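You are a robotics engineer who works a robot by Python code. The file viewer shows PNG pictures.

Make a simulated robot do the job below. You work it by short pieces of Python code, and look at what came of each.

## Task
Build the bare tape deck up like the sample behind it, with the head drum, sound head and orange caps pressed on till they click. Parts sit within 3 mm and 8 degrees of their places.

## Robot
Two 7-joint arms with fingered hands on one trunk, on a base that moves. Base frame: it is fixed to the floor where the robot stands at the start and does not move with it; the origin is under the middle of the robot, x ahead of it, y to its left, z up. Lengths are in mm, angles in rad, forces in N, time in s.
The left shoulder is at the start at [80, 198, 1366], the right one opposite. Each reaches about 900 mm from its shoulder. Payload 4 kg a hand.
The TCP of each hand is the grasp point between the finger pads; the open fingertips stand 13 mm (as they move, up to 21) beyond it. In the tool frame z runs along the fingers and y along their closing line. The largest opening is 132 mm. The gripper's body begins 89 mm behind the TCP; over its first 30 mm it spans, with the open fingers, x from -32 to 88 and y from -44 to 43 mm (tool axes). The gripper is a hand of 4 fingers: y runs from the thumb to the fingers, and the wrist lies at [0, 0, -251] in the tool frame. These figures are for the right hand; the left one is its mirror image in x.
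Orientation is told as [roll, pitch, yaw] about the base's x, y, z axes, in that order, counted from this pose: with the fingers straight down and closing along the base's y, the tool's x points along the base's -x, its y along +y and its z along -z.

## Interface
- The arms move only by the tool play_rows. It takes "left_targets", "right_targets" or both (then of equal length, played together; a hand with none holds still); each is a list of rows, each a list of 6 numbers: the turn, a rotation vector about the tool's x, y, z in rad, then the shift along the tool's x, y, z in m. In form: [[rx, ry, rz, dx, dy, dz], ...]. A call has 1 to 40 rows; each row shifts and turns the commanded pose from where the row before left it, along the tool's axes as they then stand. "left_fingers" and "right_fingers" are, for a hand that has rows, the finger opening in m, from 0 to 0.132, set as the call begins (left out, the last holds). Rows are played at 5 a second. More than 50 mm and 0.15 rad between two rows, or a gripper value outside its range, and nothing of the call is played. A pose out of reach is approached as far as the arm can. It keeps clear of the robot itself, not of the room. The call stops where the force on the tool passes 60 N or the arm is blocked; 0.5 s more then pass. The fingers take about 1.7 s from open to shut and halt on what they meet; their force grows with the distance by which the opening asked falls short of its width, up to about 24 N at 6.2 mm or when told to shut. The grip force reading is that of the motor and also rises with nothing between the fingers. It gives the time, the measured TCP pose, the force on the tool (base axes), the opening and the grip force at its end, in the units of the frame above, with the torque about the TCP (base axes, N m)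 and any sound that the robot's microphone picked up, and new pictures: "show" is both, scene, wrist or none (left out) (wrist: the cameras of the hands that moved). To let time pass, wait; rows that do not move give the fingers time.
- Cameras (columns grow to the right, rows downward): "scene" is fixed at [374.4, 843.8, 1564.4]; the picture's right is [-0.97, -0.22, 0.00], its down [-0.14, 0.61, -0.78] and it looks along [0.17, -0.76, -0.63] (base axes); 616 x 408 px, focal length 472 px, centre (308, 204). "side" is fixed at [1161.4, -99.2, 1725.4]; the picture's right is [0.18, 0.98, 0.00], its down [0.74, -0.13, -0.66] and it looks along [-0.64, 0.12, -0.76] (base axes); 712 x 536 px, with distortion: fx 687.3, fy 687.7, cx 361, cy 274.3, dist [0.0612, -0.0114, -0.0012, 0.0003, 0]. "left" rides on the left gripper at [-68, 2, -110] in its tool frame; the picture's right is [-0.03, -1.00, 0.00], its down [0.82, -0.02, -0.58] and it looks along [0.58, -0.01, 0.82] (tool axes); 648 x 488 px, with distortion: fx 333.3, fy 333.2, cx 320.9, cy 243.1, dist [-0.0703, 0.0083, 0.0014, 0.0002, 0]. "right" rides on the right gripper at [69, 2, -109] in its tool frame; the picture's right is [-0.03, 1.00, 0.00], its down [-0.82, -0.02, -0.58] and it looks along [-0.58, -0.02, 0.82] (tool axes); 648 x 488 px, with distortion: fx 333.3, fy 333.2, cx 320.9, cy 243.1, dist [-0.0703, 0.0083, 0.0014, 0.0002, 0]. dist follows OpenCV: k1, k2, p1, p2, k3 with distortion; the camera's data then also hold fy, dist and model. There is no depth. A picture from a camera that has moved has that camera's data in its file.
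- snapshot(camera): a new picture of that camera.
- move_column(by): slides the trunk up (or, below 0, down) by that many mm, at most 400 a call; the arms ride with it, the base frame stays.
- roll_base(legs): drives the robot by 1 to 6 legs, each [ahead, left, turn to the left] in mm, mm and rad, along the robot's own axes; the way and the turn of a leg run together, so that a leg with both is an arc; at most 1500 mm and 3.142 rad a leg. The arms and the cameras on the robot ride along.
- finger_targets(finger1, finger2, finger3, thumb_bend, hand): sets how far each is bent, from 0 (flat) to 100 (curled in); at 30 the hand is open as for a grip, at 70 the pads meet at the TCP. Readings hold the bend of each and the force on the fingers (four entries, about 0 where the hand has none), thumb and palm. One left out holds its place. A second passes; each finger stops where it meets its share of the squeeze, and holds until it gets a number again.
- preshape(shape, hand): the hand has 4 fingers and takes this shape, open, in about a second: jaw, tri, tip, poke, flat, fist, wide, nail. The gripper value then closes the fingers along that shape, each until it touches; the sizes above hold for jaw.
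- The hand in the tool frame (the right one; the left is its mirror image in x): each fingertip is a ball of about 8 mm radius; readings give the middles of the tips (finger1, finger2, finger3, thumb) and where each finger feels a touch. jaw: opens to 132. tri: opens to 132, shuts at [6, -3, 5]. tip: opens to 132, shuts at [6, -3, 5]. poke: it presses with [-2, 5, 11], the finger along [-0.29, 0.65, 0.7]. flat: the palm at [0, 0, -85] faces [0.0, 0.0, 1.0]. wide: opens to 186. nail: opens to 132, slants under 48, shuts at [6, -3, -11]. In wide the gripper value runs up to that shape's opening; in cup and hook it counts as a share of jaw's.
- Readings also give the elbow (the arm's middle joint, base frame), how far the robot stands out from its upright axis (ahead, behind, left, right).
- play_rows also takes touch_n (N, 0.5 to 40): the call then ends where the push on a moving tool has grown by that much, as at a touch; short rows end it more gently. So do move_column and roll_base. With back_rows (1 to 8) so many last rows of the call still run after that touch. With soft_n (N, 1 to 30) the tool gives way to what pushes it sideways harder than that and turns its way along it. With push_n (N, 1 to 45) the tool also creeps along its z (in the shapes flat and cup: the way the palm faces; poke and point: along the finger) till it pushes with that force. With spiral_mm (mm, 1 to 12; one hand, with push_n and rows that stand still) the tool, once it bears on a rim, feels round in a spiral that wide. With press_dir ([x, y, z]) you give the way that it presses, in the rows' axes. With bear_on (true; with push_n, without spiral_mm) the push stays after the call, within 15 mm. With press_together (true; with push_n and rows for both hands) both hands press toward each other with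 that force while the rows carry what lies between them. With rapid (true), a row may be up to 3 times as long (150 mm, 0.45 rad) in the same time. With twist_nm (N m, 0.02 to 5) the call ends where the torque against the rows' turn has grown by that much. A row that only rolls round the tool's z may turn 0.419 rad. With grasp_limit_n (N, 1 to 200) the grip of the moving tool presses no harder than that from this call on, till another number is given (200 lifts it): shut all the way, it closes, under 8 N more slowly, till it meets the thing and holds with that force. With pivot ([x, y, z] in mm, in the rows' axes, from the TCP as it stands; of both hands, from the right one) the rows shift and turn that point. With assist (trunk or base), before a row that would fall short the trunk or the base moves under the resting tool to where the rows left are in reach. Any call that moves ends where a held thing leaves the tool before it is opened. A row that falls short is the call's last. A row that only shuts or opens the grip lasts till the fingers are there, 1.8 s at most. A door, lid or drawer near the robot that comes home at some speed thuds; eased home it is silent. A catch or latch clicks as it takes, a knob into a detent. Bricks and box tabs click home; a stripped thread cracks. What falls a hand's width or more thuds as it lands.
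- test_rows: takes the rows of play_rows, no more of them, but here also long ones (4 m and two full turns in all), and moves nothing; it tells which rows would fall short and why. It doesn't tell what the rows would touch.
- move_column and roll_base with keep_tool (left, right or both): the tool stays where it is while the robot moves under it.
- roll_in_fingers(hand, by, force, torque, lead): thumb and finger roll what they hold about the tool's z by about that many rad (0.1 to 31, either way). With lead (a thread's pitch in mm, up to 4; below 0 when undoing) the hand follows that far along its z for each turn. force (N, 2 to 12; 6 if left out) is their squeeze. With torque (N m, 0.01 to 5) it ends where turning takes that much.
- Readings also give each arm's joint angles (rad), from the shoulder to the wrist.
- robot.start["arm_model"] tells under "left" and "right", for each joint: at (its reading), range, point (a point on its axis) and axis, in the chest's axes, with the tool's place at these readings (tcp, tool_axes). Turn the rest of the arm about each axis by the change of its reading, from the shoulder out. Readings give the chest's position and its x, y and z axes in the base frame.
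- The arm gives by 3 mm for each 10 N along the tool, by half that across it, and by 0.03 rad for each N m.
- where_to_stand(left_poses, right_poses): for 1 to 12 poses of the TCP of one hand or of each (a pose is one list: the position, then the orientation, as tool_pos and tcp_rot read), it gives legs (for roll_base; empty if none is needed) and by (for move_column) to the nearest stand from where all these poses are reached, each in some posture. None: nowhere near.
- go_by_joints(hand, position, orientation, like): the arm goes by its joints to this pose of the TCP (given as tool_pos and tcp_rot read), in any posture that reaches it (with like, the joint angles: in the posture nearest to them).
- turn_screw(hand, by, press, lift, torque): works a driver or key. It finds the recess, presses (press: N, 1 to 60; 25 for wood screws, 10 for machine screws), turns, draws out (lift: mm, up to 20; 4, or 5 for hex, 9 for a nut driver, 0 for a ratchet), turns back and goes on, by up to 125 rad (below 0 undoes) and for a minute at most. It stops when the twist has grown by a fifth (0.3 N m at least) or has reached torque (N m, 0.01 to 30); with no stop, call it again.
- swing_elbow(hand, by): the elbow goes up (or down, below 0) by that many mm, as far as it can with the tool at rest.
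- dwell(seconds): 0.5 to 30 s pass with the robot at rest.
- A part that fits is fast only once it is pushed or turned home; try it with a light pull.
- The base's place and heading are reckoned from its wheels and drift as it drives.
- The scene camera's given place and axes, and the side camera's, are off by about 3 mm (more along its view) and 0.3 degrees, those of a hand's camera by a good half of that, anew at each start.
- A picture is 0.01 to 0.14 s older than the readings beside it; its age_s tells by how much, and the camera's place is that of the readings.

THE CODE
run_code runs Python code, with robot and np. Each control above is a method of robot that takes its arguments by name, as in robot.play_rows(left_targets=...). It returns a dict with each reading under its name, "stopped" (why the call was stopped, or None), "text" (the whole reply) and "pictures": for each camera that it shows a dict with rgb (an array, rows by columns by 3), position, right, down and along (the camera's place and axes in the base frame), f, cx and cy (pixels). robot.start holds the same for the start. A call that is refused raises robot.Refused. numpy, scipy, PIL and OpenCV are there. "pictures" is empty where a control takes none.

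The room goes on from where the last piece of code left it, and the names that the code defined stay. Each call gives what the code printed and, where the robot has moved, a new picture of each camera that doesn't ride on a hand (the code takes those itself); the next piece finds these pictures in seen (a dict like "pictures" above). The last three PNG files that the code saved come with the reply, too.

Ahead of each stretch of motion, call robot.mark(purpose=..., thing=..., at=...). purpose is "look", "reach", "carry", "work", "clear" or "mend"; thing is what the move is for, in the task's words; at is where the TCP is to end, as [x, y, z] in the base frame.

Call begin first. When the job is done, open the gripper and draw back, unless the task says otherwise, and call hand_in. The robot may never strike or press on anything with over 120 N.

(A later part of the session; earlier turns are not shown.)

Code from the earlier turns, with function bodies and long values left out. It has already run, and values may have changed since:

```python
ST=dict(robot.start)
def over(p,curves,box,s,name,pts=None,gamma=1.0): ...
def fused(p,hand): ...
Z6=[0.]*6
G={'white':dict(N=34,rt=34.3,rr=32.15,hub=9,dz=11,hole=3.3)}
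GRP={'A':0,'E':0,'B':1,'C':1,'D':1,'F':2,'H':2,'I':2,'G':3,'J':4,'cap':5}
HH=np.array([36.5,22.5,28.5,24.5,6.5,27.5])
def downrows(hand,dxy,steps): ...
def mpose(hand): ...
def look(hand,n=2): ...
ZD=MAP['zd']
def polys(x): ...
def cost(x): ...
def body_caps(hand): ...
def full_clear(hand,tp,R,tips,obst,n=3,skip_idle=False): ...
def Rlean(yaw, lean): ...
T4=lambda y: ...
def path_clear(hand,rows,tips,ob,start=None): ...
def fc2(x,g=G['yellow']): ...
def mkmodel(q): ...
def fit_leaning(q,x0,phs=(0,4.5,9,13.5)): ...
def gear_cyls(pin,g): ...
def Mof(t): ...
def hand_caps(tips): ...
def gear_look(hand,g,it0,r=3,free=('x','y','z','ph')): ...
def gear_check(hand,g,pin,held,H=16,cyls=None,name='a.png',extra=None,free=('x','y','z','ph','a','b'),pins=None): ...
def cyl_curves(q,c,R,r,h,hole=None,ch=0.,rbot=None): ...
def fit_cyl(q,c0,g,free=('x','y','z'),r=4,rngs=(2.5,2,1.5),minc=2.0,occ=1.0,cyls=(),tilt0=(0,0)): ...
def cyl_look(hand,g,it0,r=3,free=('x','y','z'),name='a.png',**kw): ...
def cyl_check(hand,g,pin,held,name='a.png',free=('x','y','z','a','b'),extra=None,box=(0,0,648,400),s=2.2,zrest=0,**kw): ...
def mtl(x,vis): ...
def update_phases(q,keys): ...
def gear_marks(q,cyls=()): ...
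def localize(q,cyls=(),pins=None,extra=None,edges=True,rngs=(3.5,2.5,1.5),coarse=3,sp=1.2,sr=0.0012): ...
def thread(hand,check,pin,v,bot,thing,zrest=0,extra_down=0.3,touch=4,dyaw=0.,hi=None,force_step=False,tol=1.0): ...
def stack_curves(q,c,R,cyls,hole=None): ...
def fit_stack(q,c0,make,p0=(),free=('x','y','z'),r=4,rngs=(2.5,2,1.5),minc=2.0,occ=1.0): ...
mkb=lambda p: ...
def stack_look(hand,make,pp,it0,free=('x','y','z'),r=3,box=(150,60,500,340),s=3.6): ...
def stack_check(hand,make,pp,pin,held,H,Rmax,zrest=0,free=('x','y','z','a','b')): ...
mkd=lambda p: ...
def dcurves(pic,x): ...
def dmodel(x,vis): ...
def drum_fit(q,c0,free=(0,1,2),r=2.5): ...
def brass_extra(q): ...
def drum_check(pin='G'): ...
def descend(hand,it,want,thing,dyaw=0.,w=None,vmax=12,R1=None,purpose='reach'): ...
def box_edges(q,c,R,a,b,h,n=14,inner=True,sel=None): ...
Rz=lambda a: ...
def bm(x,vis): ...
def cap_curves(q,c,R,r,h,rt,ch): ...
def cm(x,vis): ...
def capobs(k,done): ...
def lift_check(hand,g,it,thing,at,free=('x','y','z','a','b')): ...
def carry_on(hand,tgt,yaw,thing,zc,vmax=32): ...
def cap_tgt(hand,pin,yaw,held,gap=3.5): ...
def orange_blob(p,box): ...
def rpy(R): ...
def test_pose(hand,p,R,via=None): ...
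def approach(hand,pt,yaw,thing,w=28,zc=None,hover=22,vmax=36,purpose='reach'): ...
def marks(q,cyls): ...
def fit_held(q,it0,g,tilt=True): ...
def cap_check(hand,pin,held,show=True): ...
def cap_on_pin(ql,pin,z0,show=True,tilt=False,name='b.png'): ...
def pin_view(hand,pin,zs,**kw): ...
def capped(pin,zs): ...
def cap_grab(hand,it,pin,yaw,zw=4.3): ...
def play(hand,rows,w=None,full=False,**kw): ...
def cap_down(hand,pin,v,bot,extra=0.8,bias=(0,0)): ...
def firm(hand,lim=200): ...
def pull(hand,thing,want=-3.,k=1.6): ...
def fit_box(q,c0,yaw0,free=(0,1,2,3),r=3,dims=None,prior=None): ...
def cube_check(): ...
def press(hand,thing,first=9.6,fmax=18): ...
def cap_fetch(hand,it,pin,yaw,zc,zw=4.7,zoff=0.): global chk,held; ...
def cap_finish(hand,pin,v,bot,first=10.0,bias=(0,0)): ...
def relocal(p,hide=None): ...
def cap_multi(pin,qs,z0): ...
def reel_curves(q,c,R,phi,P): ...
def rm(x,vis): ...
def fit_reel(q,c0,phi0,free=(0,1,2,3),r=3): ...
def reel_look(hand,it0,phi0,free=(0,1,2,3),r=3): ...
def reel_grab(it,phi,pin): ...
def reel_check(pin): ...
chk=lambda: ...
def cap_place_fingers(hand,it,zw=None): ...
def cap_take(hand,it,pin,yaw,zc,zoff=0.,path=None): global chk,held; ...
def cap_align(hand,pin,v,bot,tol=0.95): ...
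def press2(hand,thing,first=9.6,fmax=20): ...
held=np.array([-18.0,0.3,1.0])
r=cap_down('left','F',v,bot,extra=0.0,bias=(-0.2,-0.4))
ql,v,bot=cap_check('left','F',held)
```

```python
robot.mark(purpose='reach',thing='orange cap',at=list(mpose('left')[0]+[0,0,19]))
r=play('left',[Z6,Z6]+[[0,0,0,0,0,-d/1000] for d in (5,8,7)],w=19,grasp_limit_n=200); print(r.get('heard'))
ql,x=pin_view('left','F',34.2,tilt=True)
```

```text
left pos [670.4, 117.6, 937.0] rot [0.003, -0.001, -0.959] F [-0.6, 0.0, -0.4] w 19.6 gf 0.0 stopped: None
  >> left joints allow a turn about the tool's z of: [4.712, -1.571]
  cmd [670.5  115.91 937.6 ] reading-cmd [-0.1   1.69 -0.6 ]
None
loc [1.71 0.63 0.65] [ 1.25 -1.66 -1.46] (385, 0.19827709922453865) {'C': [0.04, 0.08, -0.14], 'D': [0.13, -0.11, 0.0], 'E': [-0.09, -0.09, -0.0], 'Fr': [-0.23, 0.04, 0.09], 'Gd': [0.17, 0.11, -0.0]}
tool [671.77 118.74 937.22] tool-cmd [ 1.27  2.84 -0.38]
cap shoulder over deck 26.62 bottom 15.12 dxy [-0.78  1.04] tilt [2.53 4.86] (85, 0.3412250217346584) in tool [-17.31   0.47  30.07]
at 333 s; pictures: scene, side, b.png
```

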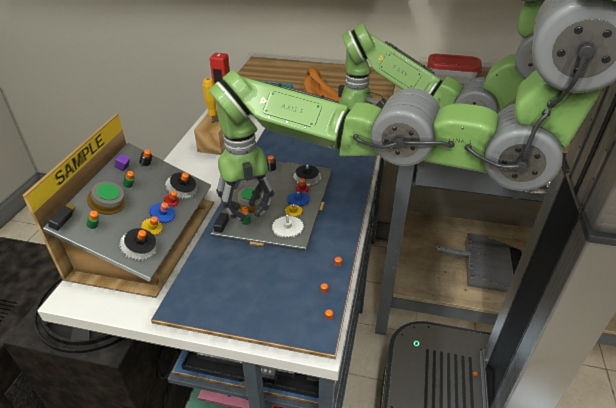

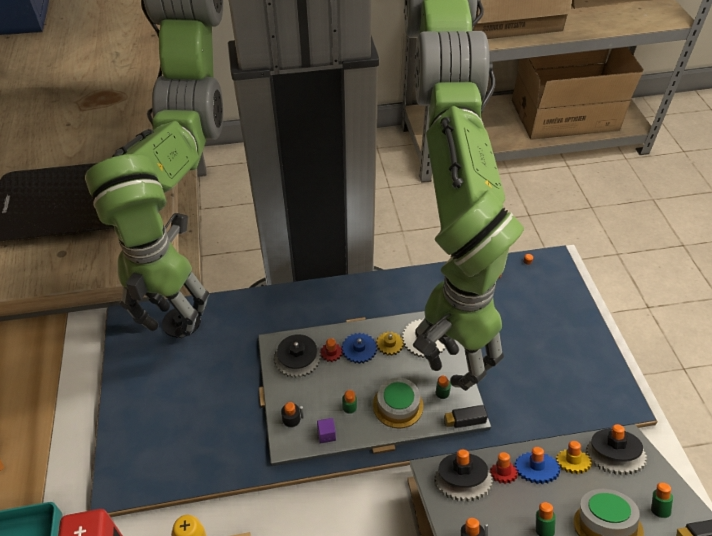

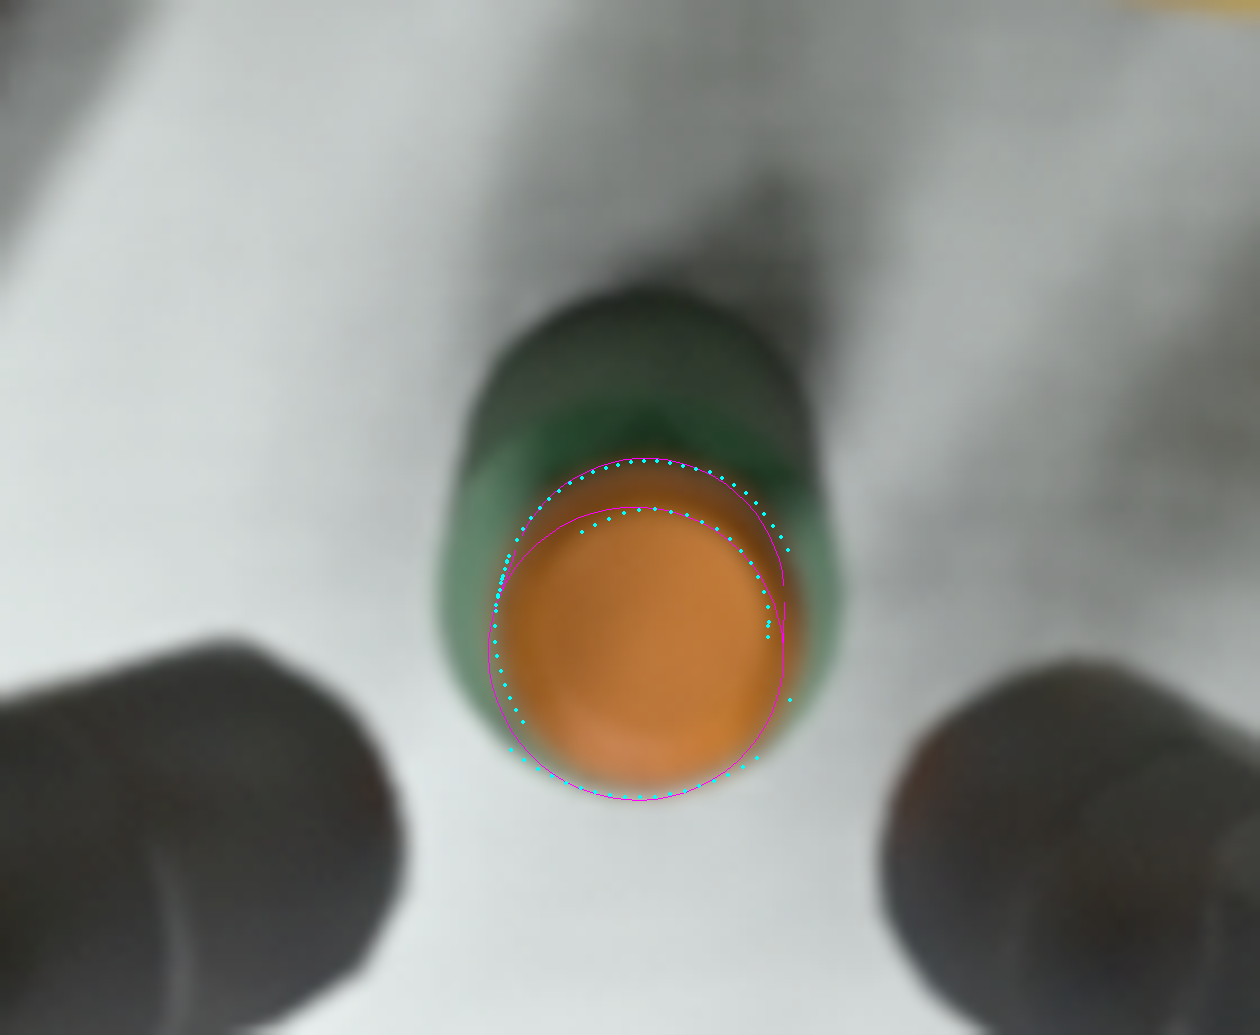

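```python
robot.mark(purpose='work',thing='orange cap',at=list(mpose('left')[0]+[0,0,-7]))
r=play('left',[Z6]*3,w=0); print(ST['left_fingertips'],ST['left_finger forces'])
r=play('left',downrows('left',[0,0],[2,2,1.5,1.5,1.5,1.5]),touch_n=3); print(ST['left_finger forces'],r.get('left_touch'),r.get('heard'))
q=look('left'); over(fused(q,'left'),[],(230,90,410,250),6,'b.png',gamma=0.7)
```

```text
left pos [670.5, 117.6, 936.8] rot [0.003, -0.001, -0.959] F [0.5, 1.0, 0.1] w 0.0 gf 24.3 stopped: None
  >> left joints allow a turn about the tool's z of: [4.712, -1.571]
  cmd [670.5  115.91 937.6 ] reading-cmd [ 0.    1.69 -0.8 ]
[[-17.6, 7.2, 5.1], [17.5, 4.8, 4.9], [17.6, -4.7, 5.5], [-18.1, -3.2, 4.7]] [0.0, 0.0, 0.0, 0.0, 0.0, 0.0]
left pos [671.0, 118.5, 935.4] rot [0.001, -0.001, -0.959] F [1.2, 0.3, 0.7] w 0.0 gf 18.9 stopped: stopped in row 5 (left hand): the force on the tool changed by as much as was asked; the commanded pose now lies on the row's line, as far along as the tool got
  >> left joints allow a turn about the tool's z of: [4.712, -1.571] | stopped in row 5 (left hand): the force on the tool changed by as much as was asked; the commanded pose now lies on the row's line, as far along as the tool got
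  cmd [670.5  115.91 935.4 ] reading-cmd [0.5  2.59 0.  ]
[0.0, 0.0, 0.0, 0.1, 0.0, 0.1] None None
at 336 s; pictures: scene, side, b.png
```

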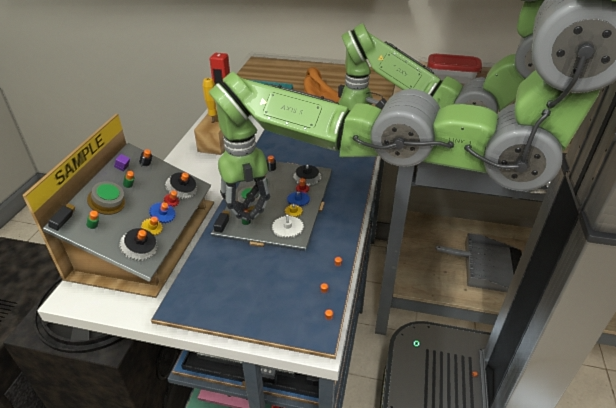

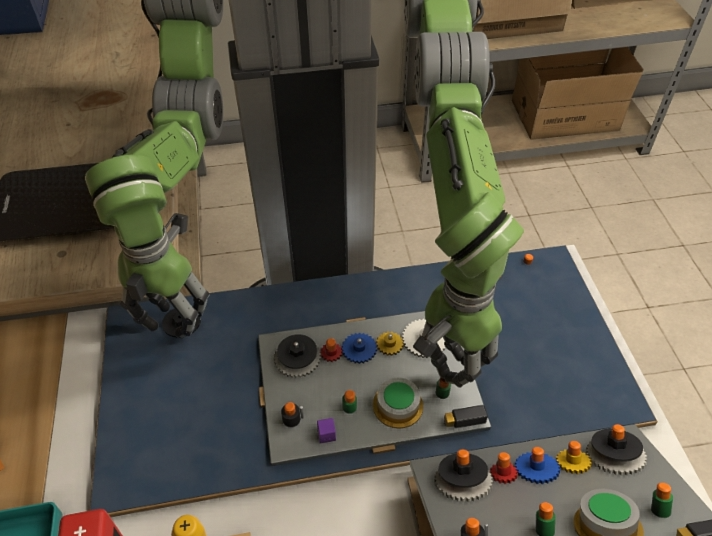

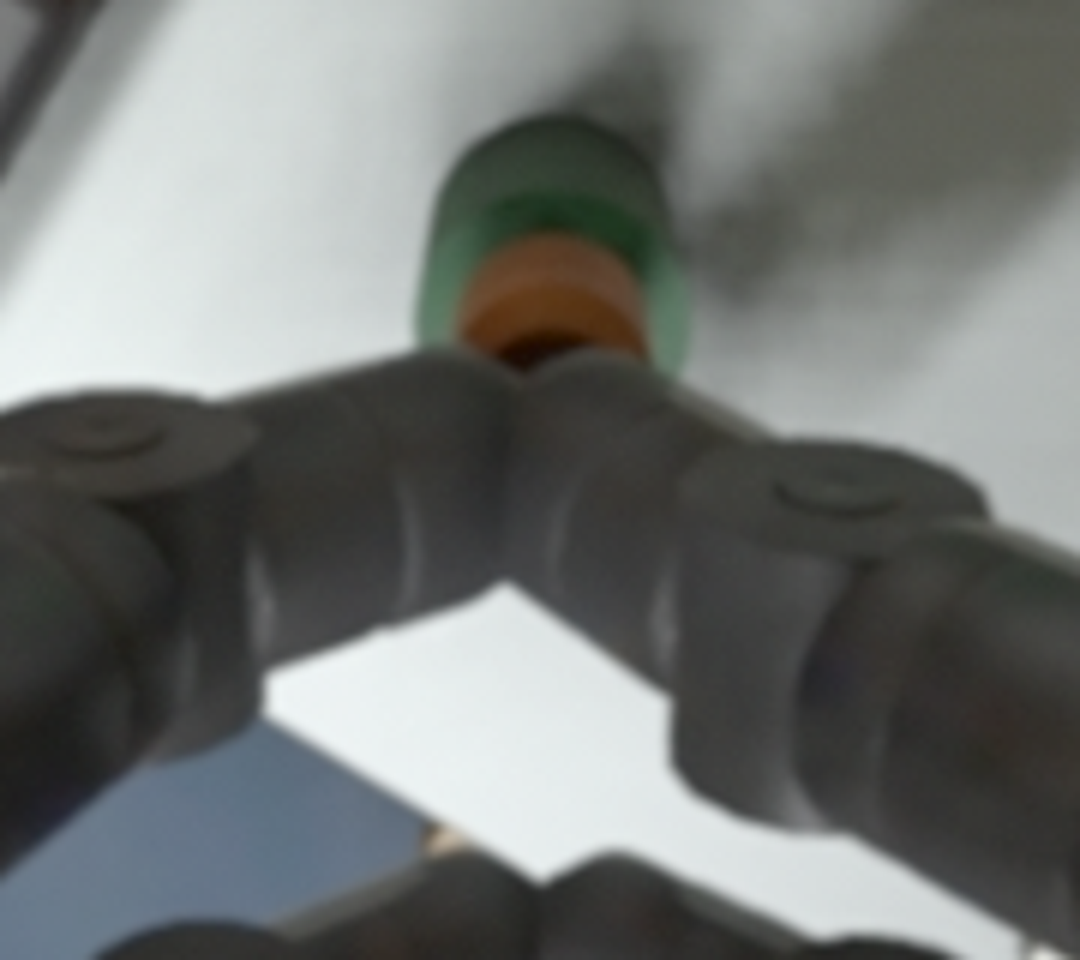

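```python
rows=[[0,0,0,0,-0.0016,0.001]]+downrows('left',[0,0],[2]*5)+[Z6]
r=play('left',rows); print(ST['left_finger forces'],r.get('left_touch'),r.get('heard'),ST['left_fingertips'])
q=look('left'); over(fused(q,'left'),[],(230,90,410,250),6,'b.png',gamma=0.7)
```

```text
left pos [669.4, 118.5, 929.8] rot [0.006, -0.01, -0.961] F [-2.1, 2.1, 13.4] w 0.0 gf 6.3 stopped: None
  >> left joints allow a turn about the tool's z of: [4.712, -1.571] | heard: snap
  cmd [669.19 114.99 924.4 ] reading-cmd [0.21 3.51 5.4 ]
[0.0, 0.0, 0.1, 0.0, 0.0, 0.0] None snap [[-18.2, 6.2, 4.9], [17.8, 5.4, 6.0], [18.1, -5.6, 5.1], [-17.6, -5.6, 5.5]]
at 338 s; pictures: scene, side, b.png
```

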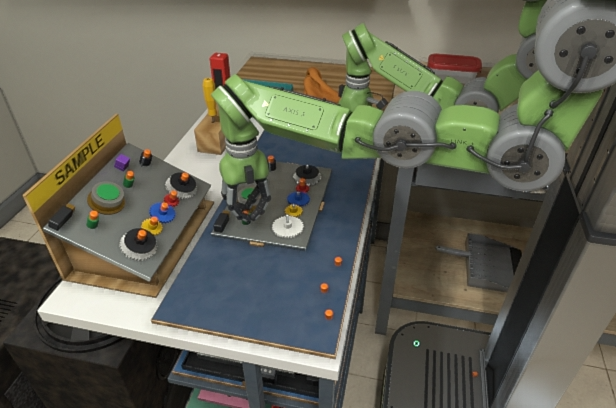

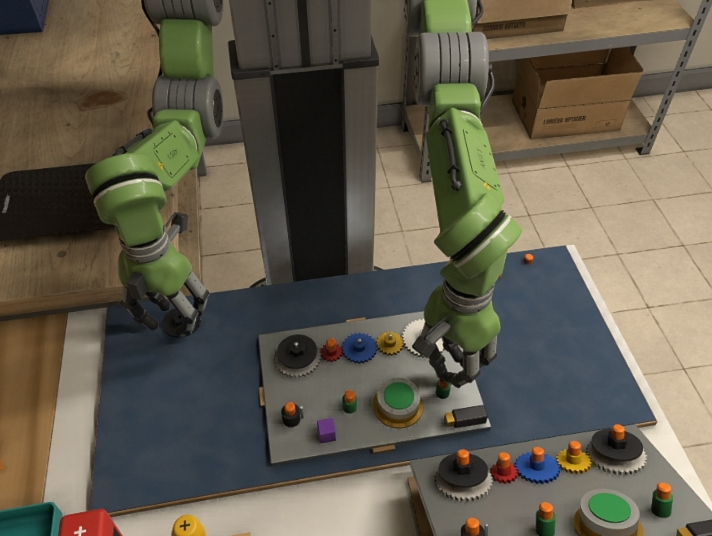

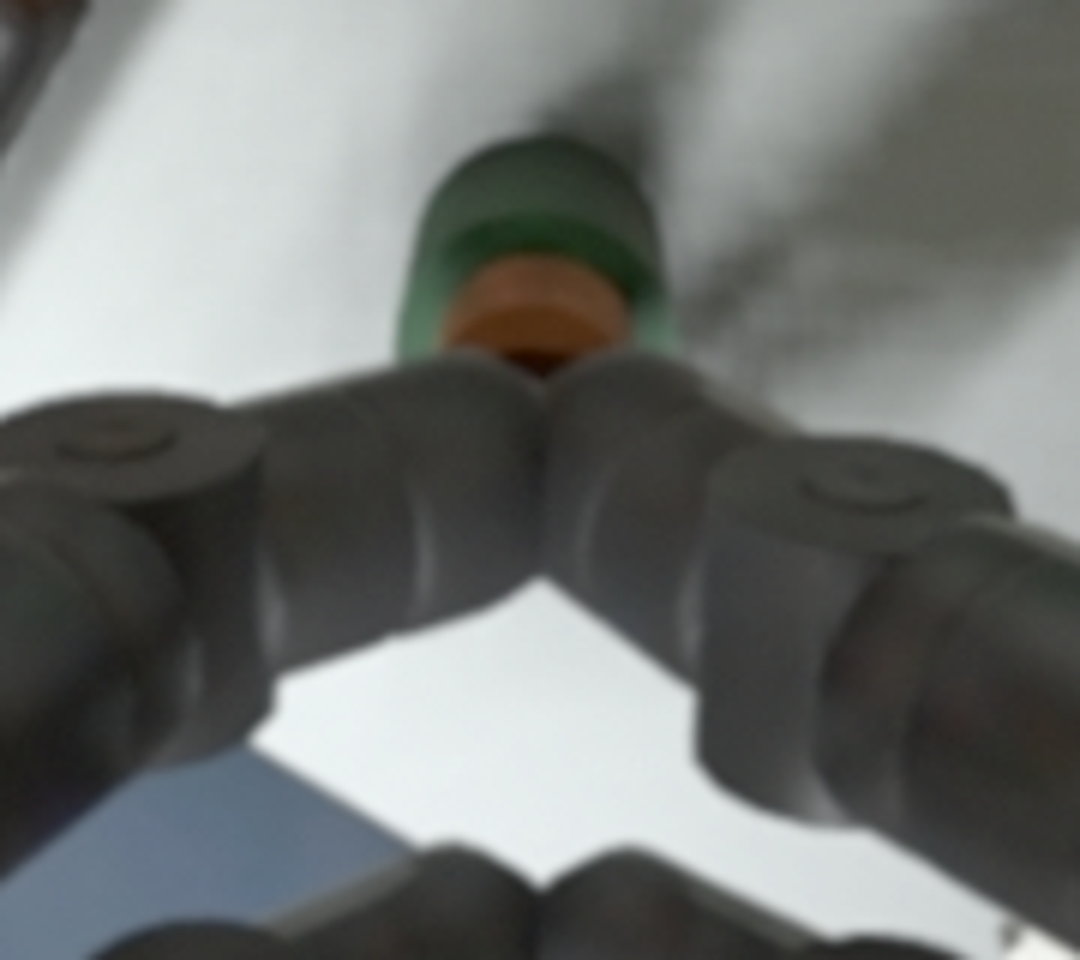

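```python
robot.mark(purpose='reach',thing='orange cap',at=[671,118,917])
play('left',downrows('left',[0.7,0.5],[-5,-5]))
r=play('left',[Z6]+downrows('left',[0.6,0.5],[3,6,5,3.5]),w=21); print(ST['left_finger forces'],r.get('left_touch'))
q,v,it=cyl_look('left',G['cap'],[-17.8,-0.1,5.0],r=3,name='b.png')
```

```text
left pos [670.7, 117.4, 932.3] rot [0.002, 0.001, -0.96] F [-0.6, -0.4, -0.8] w 0.0 gf 14.8 stopped: None
  >> left joints allow a turn about the tool's z of: [4.712, -1.571]
  cmd [669.89 115.49 934.4 ] reading-cmd [ 0.81  1.91 -2.1 ]
left pos [671.6, 117.1, 915.4] rot [0.002, 0.003, -0.96] F [0.1, 0.6, -0.5] w 19.9 gf 0.0 stopped: None
  >> left joints allow a turn about the tool's z of: [4.712, -1.571]
  cmd [670.49 115.99 916.9 ] reading-cmd [ 1.11  1.11 -1.5 ]
[0.1, 0.1, 0.0, 0.1, 0.0, 0.1] None
(103, 0.12930987810280803) in tool [-17.1   -0.28   3.6 ] tilt [0. 0.] r,h,hole [ 7.03 11.5   0.  ]
at 341 s; pictures: scene, side, b.png
```

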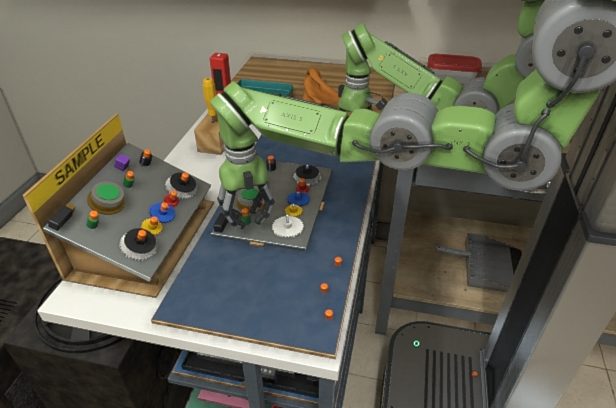

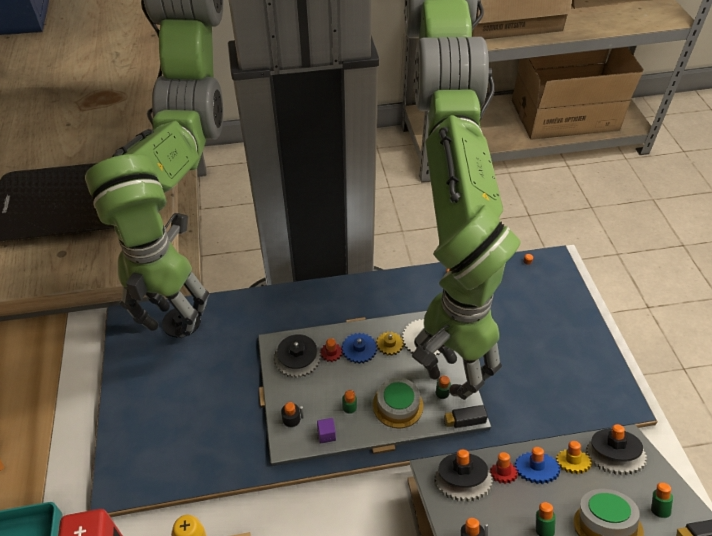

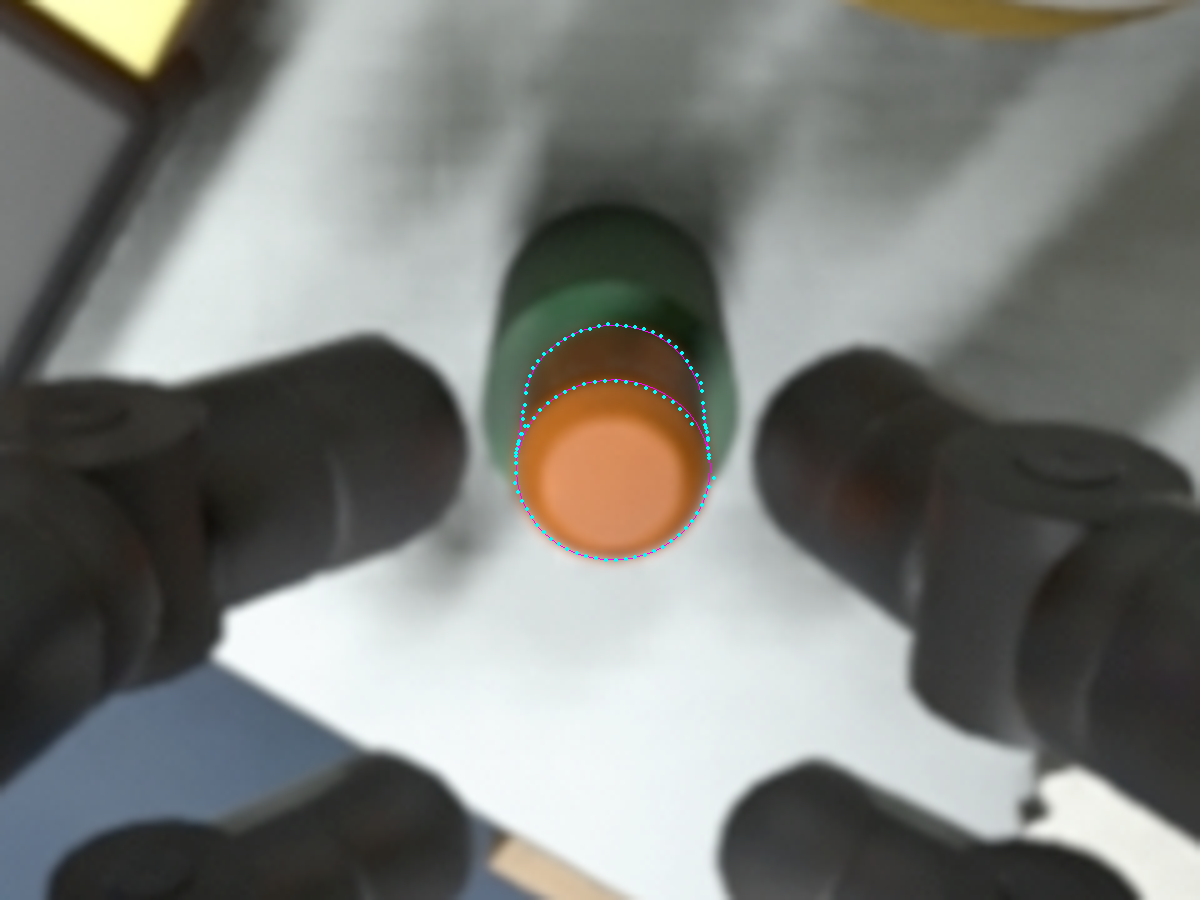

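```python
robot.mark(purpose='work',thing='orange cap',at=list(mpose('left')[0]+[0,0,2]))
r=play('left',[Z6]*5,w=0,grasp_limit_n=14); print(ST['left_finger forces'],r.get('left_touch'))
r=play('left',[[0,0,0,0,0,-d/1000] for d in (1.5,1.2,0.8)]+[Z6,Z6]); print(ST['left_finger forces'],r.get('left_mean force'),r.get('heard'),r.get('left_touch'))
ql,x=pin_view('left','F',34.2)
```

```text
left pos [671.6, 117.1, 915.0] rot [0.002, 0.003, -0.96] F [0.2, -0.4, 0.5] w 6.7 gf 14.4 stopped: None
  >> left joints allow a turn about the tool's z of: [4.712, -1.571]
  cmd [670.49 115.99 916.9 ] reading-cmd [ 1.11  1.11 -1.9 ]
[13.9, 0.1, 0.0, 0.0, 13.5, 0.1] [[-19.7, 7.1, 5.7], None, None, [-17.7, -7.0, 3.6]]
left pos [670.2, 117.1, 918.1] rot [0.002, 0.001, -0.96] F [0.3, 1.4, -1.3] w 5.8 gf 14.0 stopped: None
  >> left joints allow a turn about the tool's z of: [4.712, -1.571] | heard: pop
  cmd [670.49 115.99 920.4 ] reading-cmd [-0.29  1.11 -2.3 ]
[12.7, 0.0, 0.0, 0.0, 12.6, 0.1] [-0.35, 0.19, 0.27] pop [[-18.6, 7.1, 4.0], None, None, [-18.3, -7.2, 3.6]]
loc [2.   1.59 0.71] [ 0.45 -1.23 -1.22] (284, 0.217068233198024) {'C': [-0.03, 0.14, -0.03], 'D': [0.12, -0.11, -0.1], 'E': [-0.01, -0.04, 0.18], 'Fr': [-0.36, -0.03, 0.18], 'Gd': [0.21, 0.06, 0.23]}
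tool [672.31 118.69 918.64] tool-cmd [ 1.82  2.7  -1.76]
cap shoulder over deck 37.67 bottom 26.17 dxy [-0.14  0.13] tilt [-0.32 -0.33] (65, 0.2676189980696702) in tool [-18.07   0.19   0.43]
at 344 s; pictures: scene, side, b.png
```

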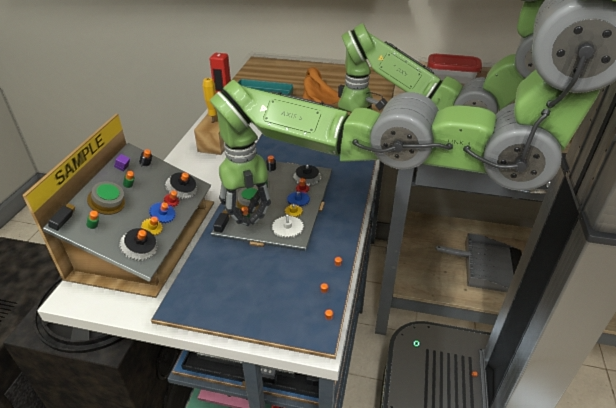

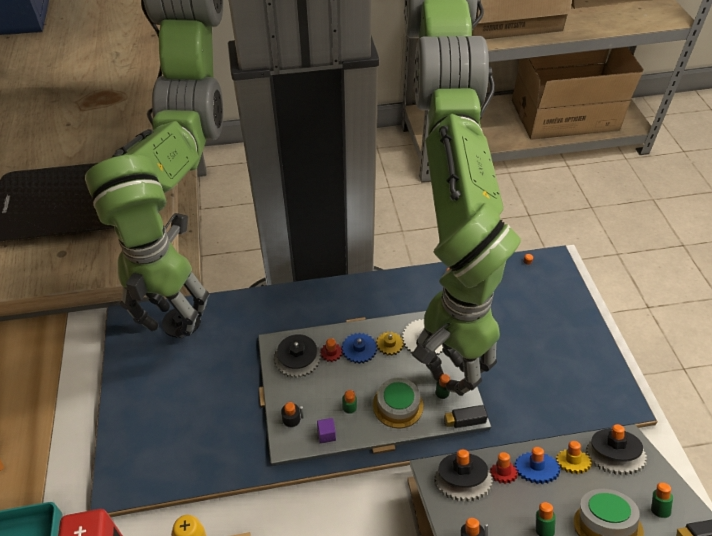

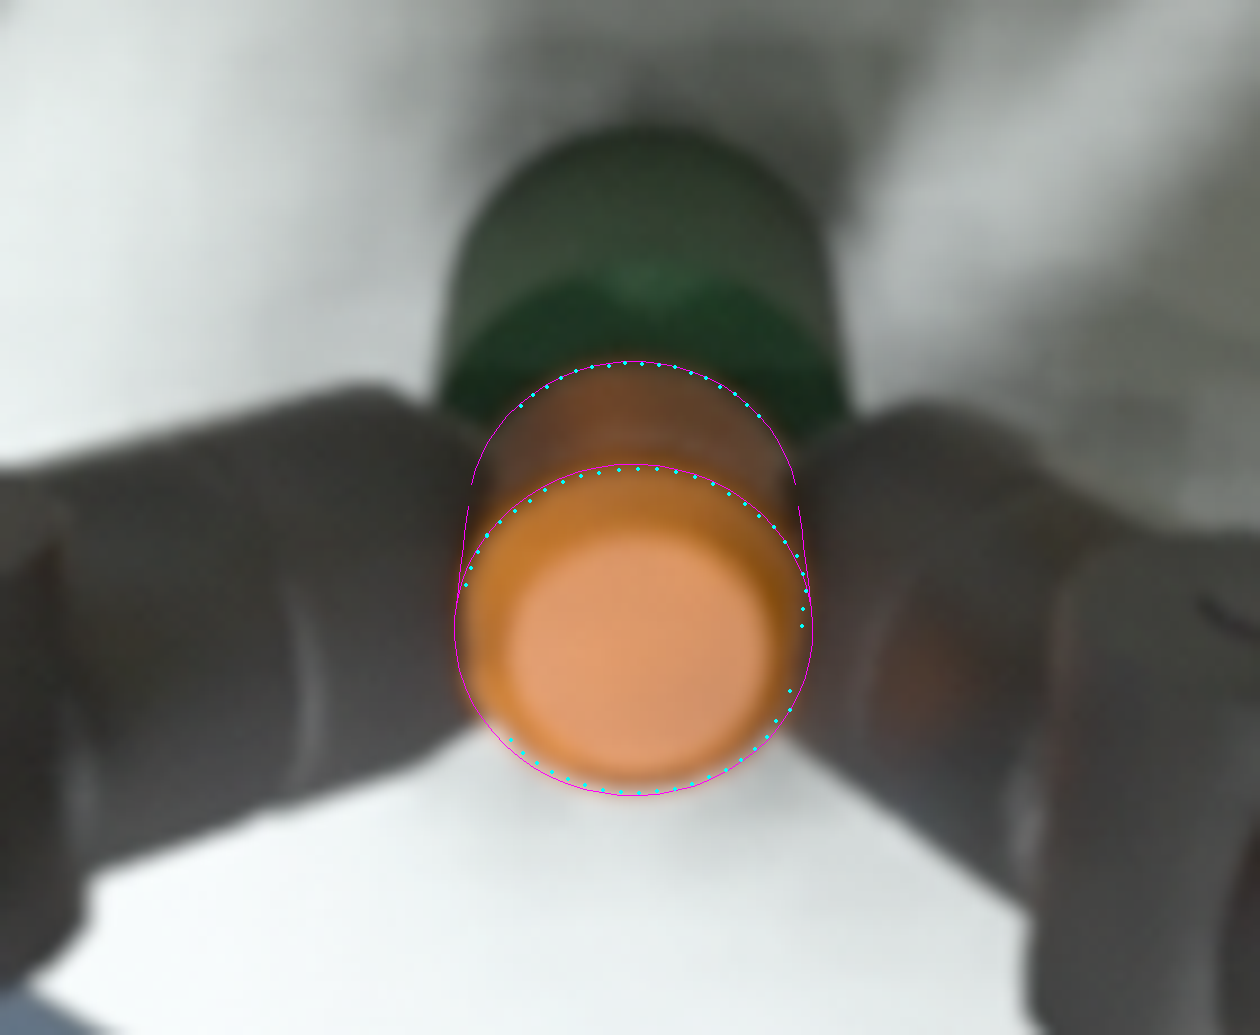

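```python
robot.mark(purpose='mend',thing='orange cap',at=list(mpose('left')[0]+[0,0,5]))
r=play('left',[[0,0,0,0,0,-d/1000] for d in (2,2,1.2)]); print(ST['left_finger forces'],r.get('heard'),r.get('left_touch'))
held=np.array([-18.0,0.0,2.0])
ql,v,bot=cap_check('left','F',held)
```

```text
left pos [671.4, 119.0, 922.7] rot [0.002, 0.001, -0.96] F [-0.2, -0.5, -0.6] w 5.8 gf 13.7 stopped: None
  >> left joints allow a turn about the tool's z of: [4.712, -1.571]
  cmd [670.49 115.99 925.6 ] reading-cmd [ 0.91  3.01 -2.9 ]
[12.6, 0.1, 0.0, 0.0, 12.6, 0.1] None [[-19.4, 6.5, 4.1], None, None, [-17.2, -6.9, 4.1]]
loc [1.38 0.7  0.62] [ 0.46 -1.3  -1.69] (325, 0.2039655850783511) {'C': [0.02, 0.12, 0.13], 'D': [0.12, -0.1, 0.07], 'E': [-0.04, -0.06, -0.06], 'Fr': [-0.37, -0.03, 0.13], 'Gd': [0.2, 0.09, 0.09]}
cap [681.9  104.93 921.93] tilt deg [-0.99 -0.71] dr -0.01 (55, 0.129454633546941) in tool [-17.38   0.12   2.  ] tool-cmd [ 1.36  3.11 -1.67]
pin - bore(bottom) [ 0.91 -0.88] (top) [ 1.06 -1.08] gap to pin top 0.69 to seat 6.89
at 345 s; pictures: scene, side, a.png
```

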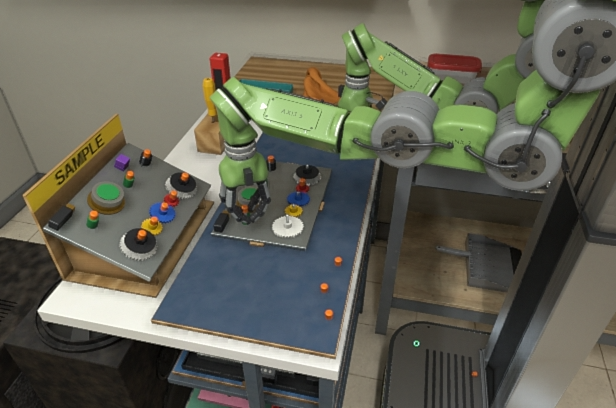

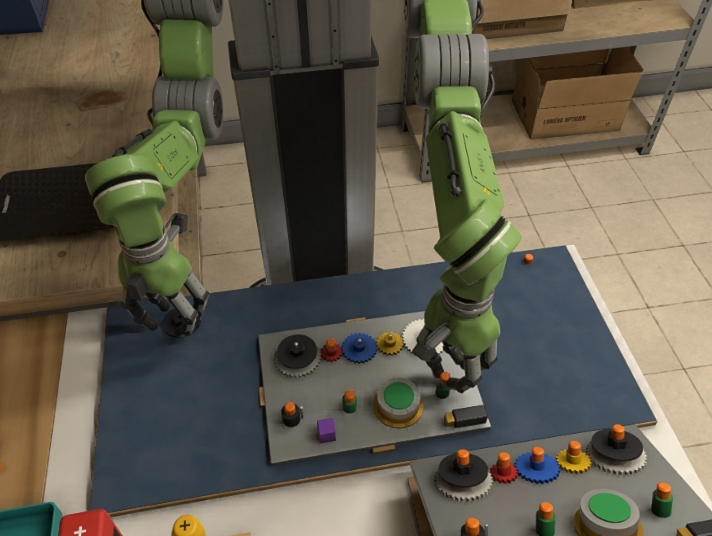

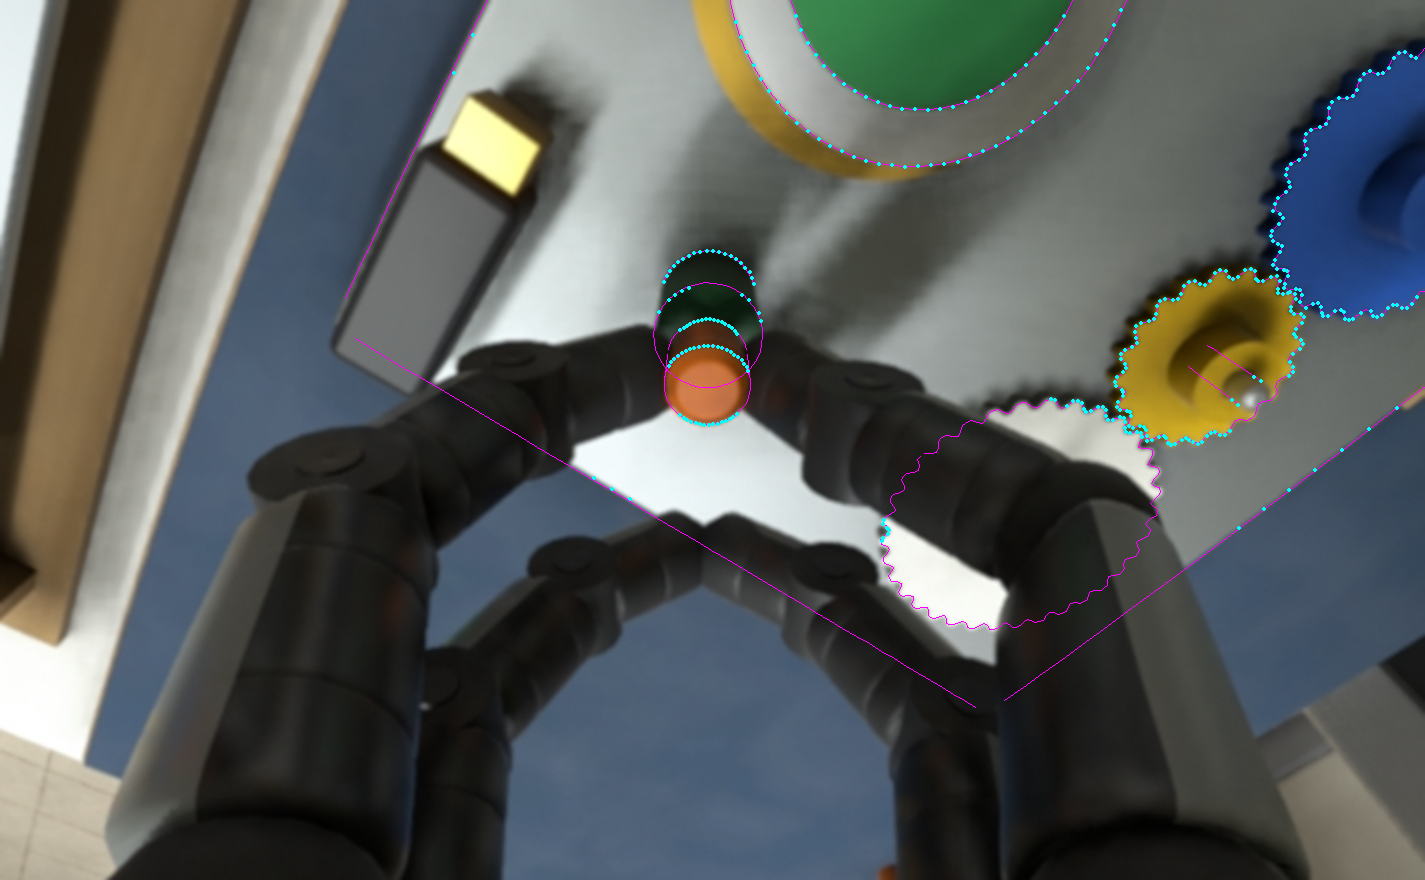

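```python
r=cap_down('left','F',v,bot,extra=0.8,bias=(-0.6,0.6))
ql,v,bot=cap_check('left','F',np.array([-18,0,0.8]),show=False)
gap=bot[2]-ZD-HH[GRP['F']]
if gap<-3.5:
    robot.mark(purpose='reach',thing='orange cap',at=list(mpose('left')[0]+[0,0,19]))
    r=play('left',[Z6,Z6]+[[0,0,0,0,0,-d/1000] for d in (5,8,6)],w=19,grasp_limit_n=200); print(r.get('heard'))
    q,v,it=cyl_look('left',G['cap'],[-18,0,21],r=3,name='b.png')
```

```text
left pos [671.8, 119.1, 916.3] rot [0.002, 0.001, -0.96] F [0.1, -1.9, -0.5] w 5.7 gf 14.0 stopped: None
  >> left joints allow a turn about the tool's z of: [4.712, -1.571]
  cmd [670.74 115.75 917.91] reading-cmd [ 1.06  3.35 -1.61]
[12.7, 0.1, 0.0, 0.0, 13.3, 0.0] [[-19.5, 6.3, 3.5], None, None, [-18.2, -7.5, 3.3]] None
loc [0.92 1.01 0.7 ] [ 0.27 -0.85 -1.84] (285, 0.20847932892206292) {'C': [0.02, 0.12, 0.03], 'D': [0.1, -0.13, 0.04], 'E': [-0.04, -0.06, -0.09], 'Fr': [-0.43, -0.02, 0.24], 'Gd': [0.16, 0.1, 0.22]}
cap [682.23 104.72 915.55] tilt deg [-2.46 -1.63] dr -0.07 (61, 0.06798133990081552) in tool [-17.88  -0.01   0.8 ] tool-cmd [ 1.27  3.63 -1.55]
pin - bore(bottom) [ 0.4  -0.37] (top) [ 0.72 -0.87] gap to pin top -5.67 to seat 0.53
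left pos [671.4, 118.1, 934.2] rot [0.002, 0.001, -0.96] F [0.8, -0.1, 1.4] w 18.9 gf 0.1 stopped: None
  >> left joints allow a turn about the tool's z of: [4.712, -1.571]
  cmd [670.74 115.75 936.91] reading-cmd [ 0.66  2.35 -2.71]
None
(101, 0.11897433845417878) in tool [-17.25   0.15  21.88] tilt [0. 0.] r,h,hole [ 7.03 11.5   0.  ]
at 349 s; pictures: scene, side, a.png, b.png
```

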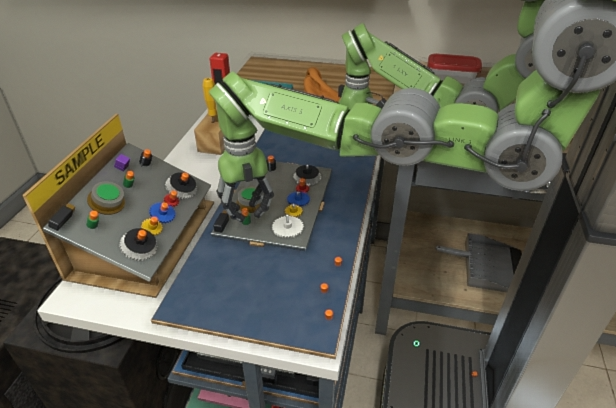

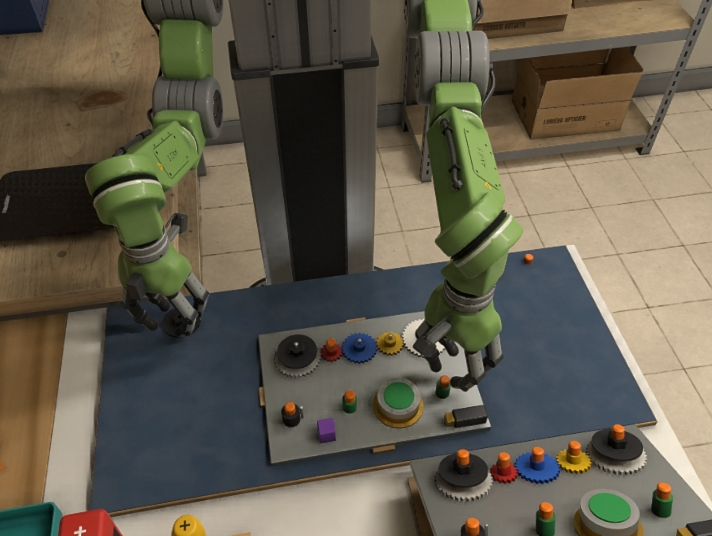

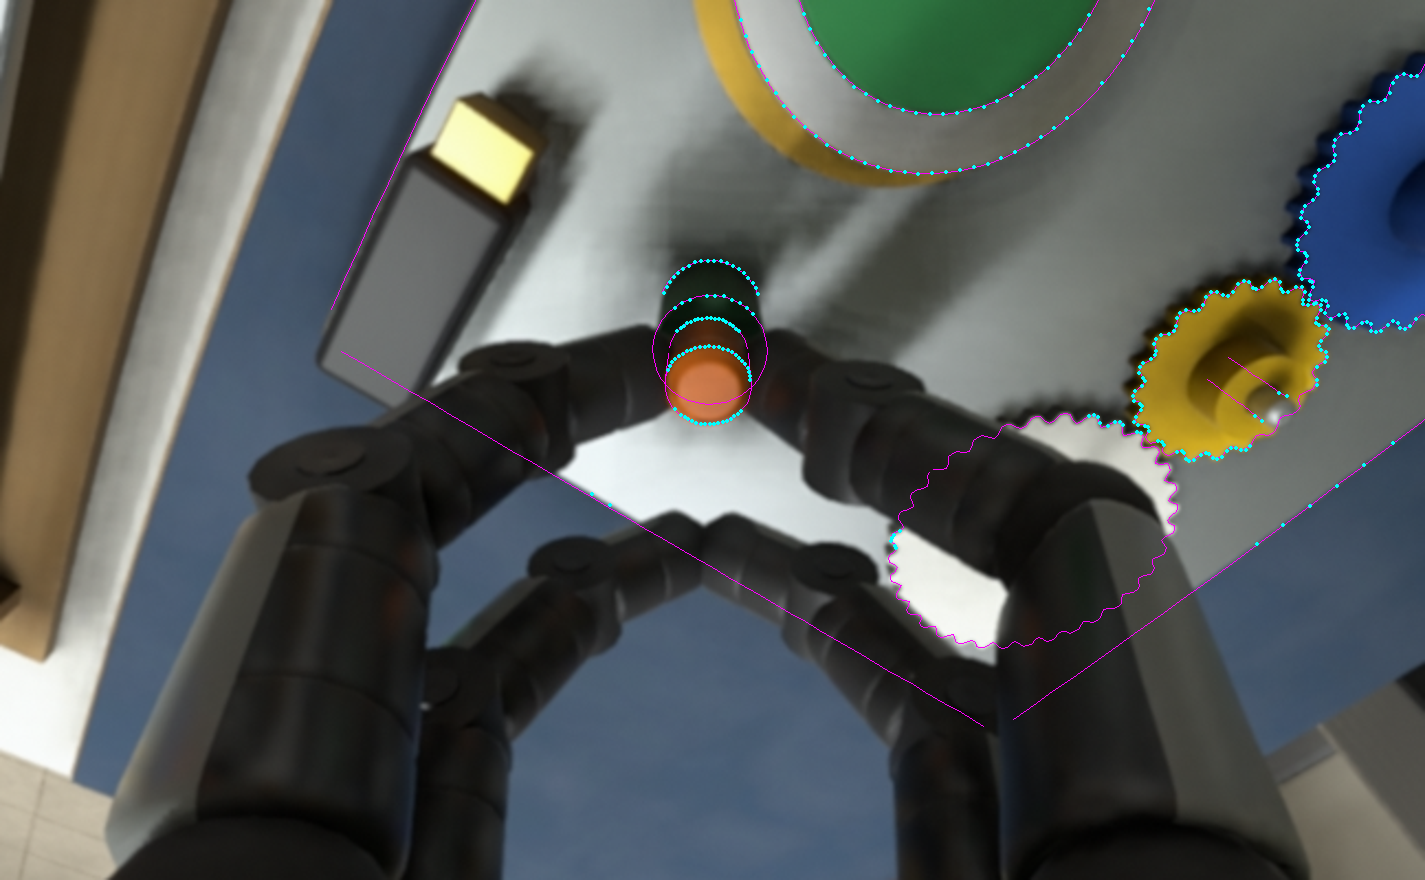

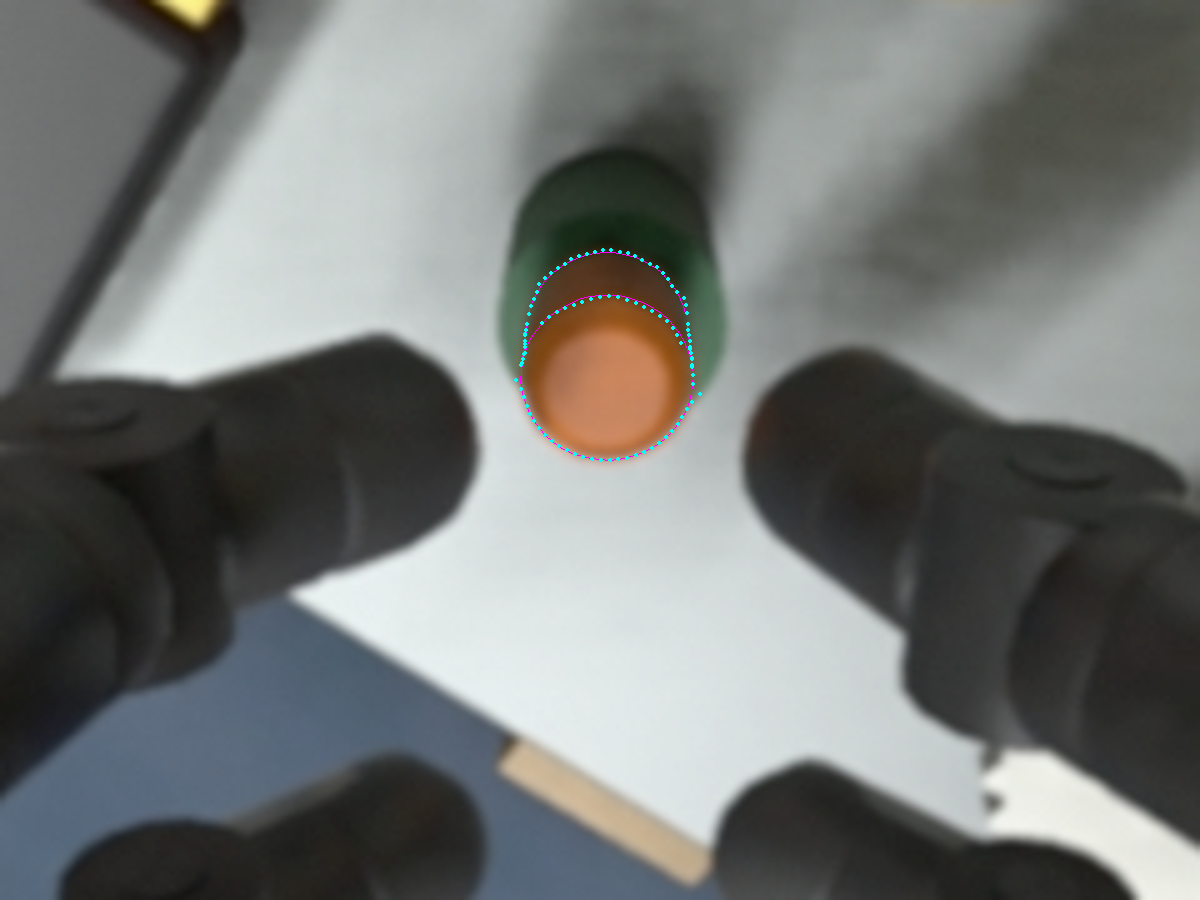

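```python
robot.mark(purpose='work',thing='orange cap',at=list(mpose('left')[0]+[0,0,-6]))
rows=[Z6,Z6,[0,0,0,0.0003,-0.0008,0.0015]]+downrows('left',[0,0],[2]*6)+[Z6]
r=play('left',rows,w=0); print(ST['left_finger forces'],r.get('left_touch'),r.get('heard'),ST['left_fingertips'])
q=look('left'); over(fused(q,'left'),[],(230,90,410,250),6,'b.png',gamma=0.7)
```

```text
left pos [672.2, 117.0, 929.6] rot [0.008, -0.009, -0.959] F [-3.7, 3.4, 15.7] w 0.0 gf 5.1 stopped: None
  >> left joints allow a turn about the tool's z of: [4.712, -1.571] | heard: snap
  cmd [669.91 115.54 923.41] reading-cmd [2.29 1.46 6.19]
[0.0, 0.1, 0.0, 0.1, 0.1, 0.1] None snap [[-18.2, 5.0, 4.0], [17.4, 6.0, 5.0], [18.1, -5.0, 5.7], [-18.1, -6.5, 4.8]]
at 352 s; pictures: scene, side, b.png
```

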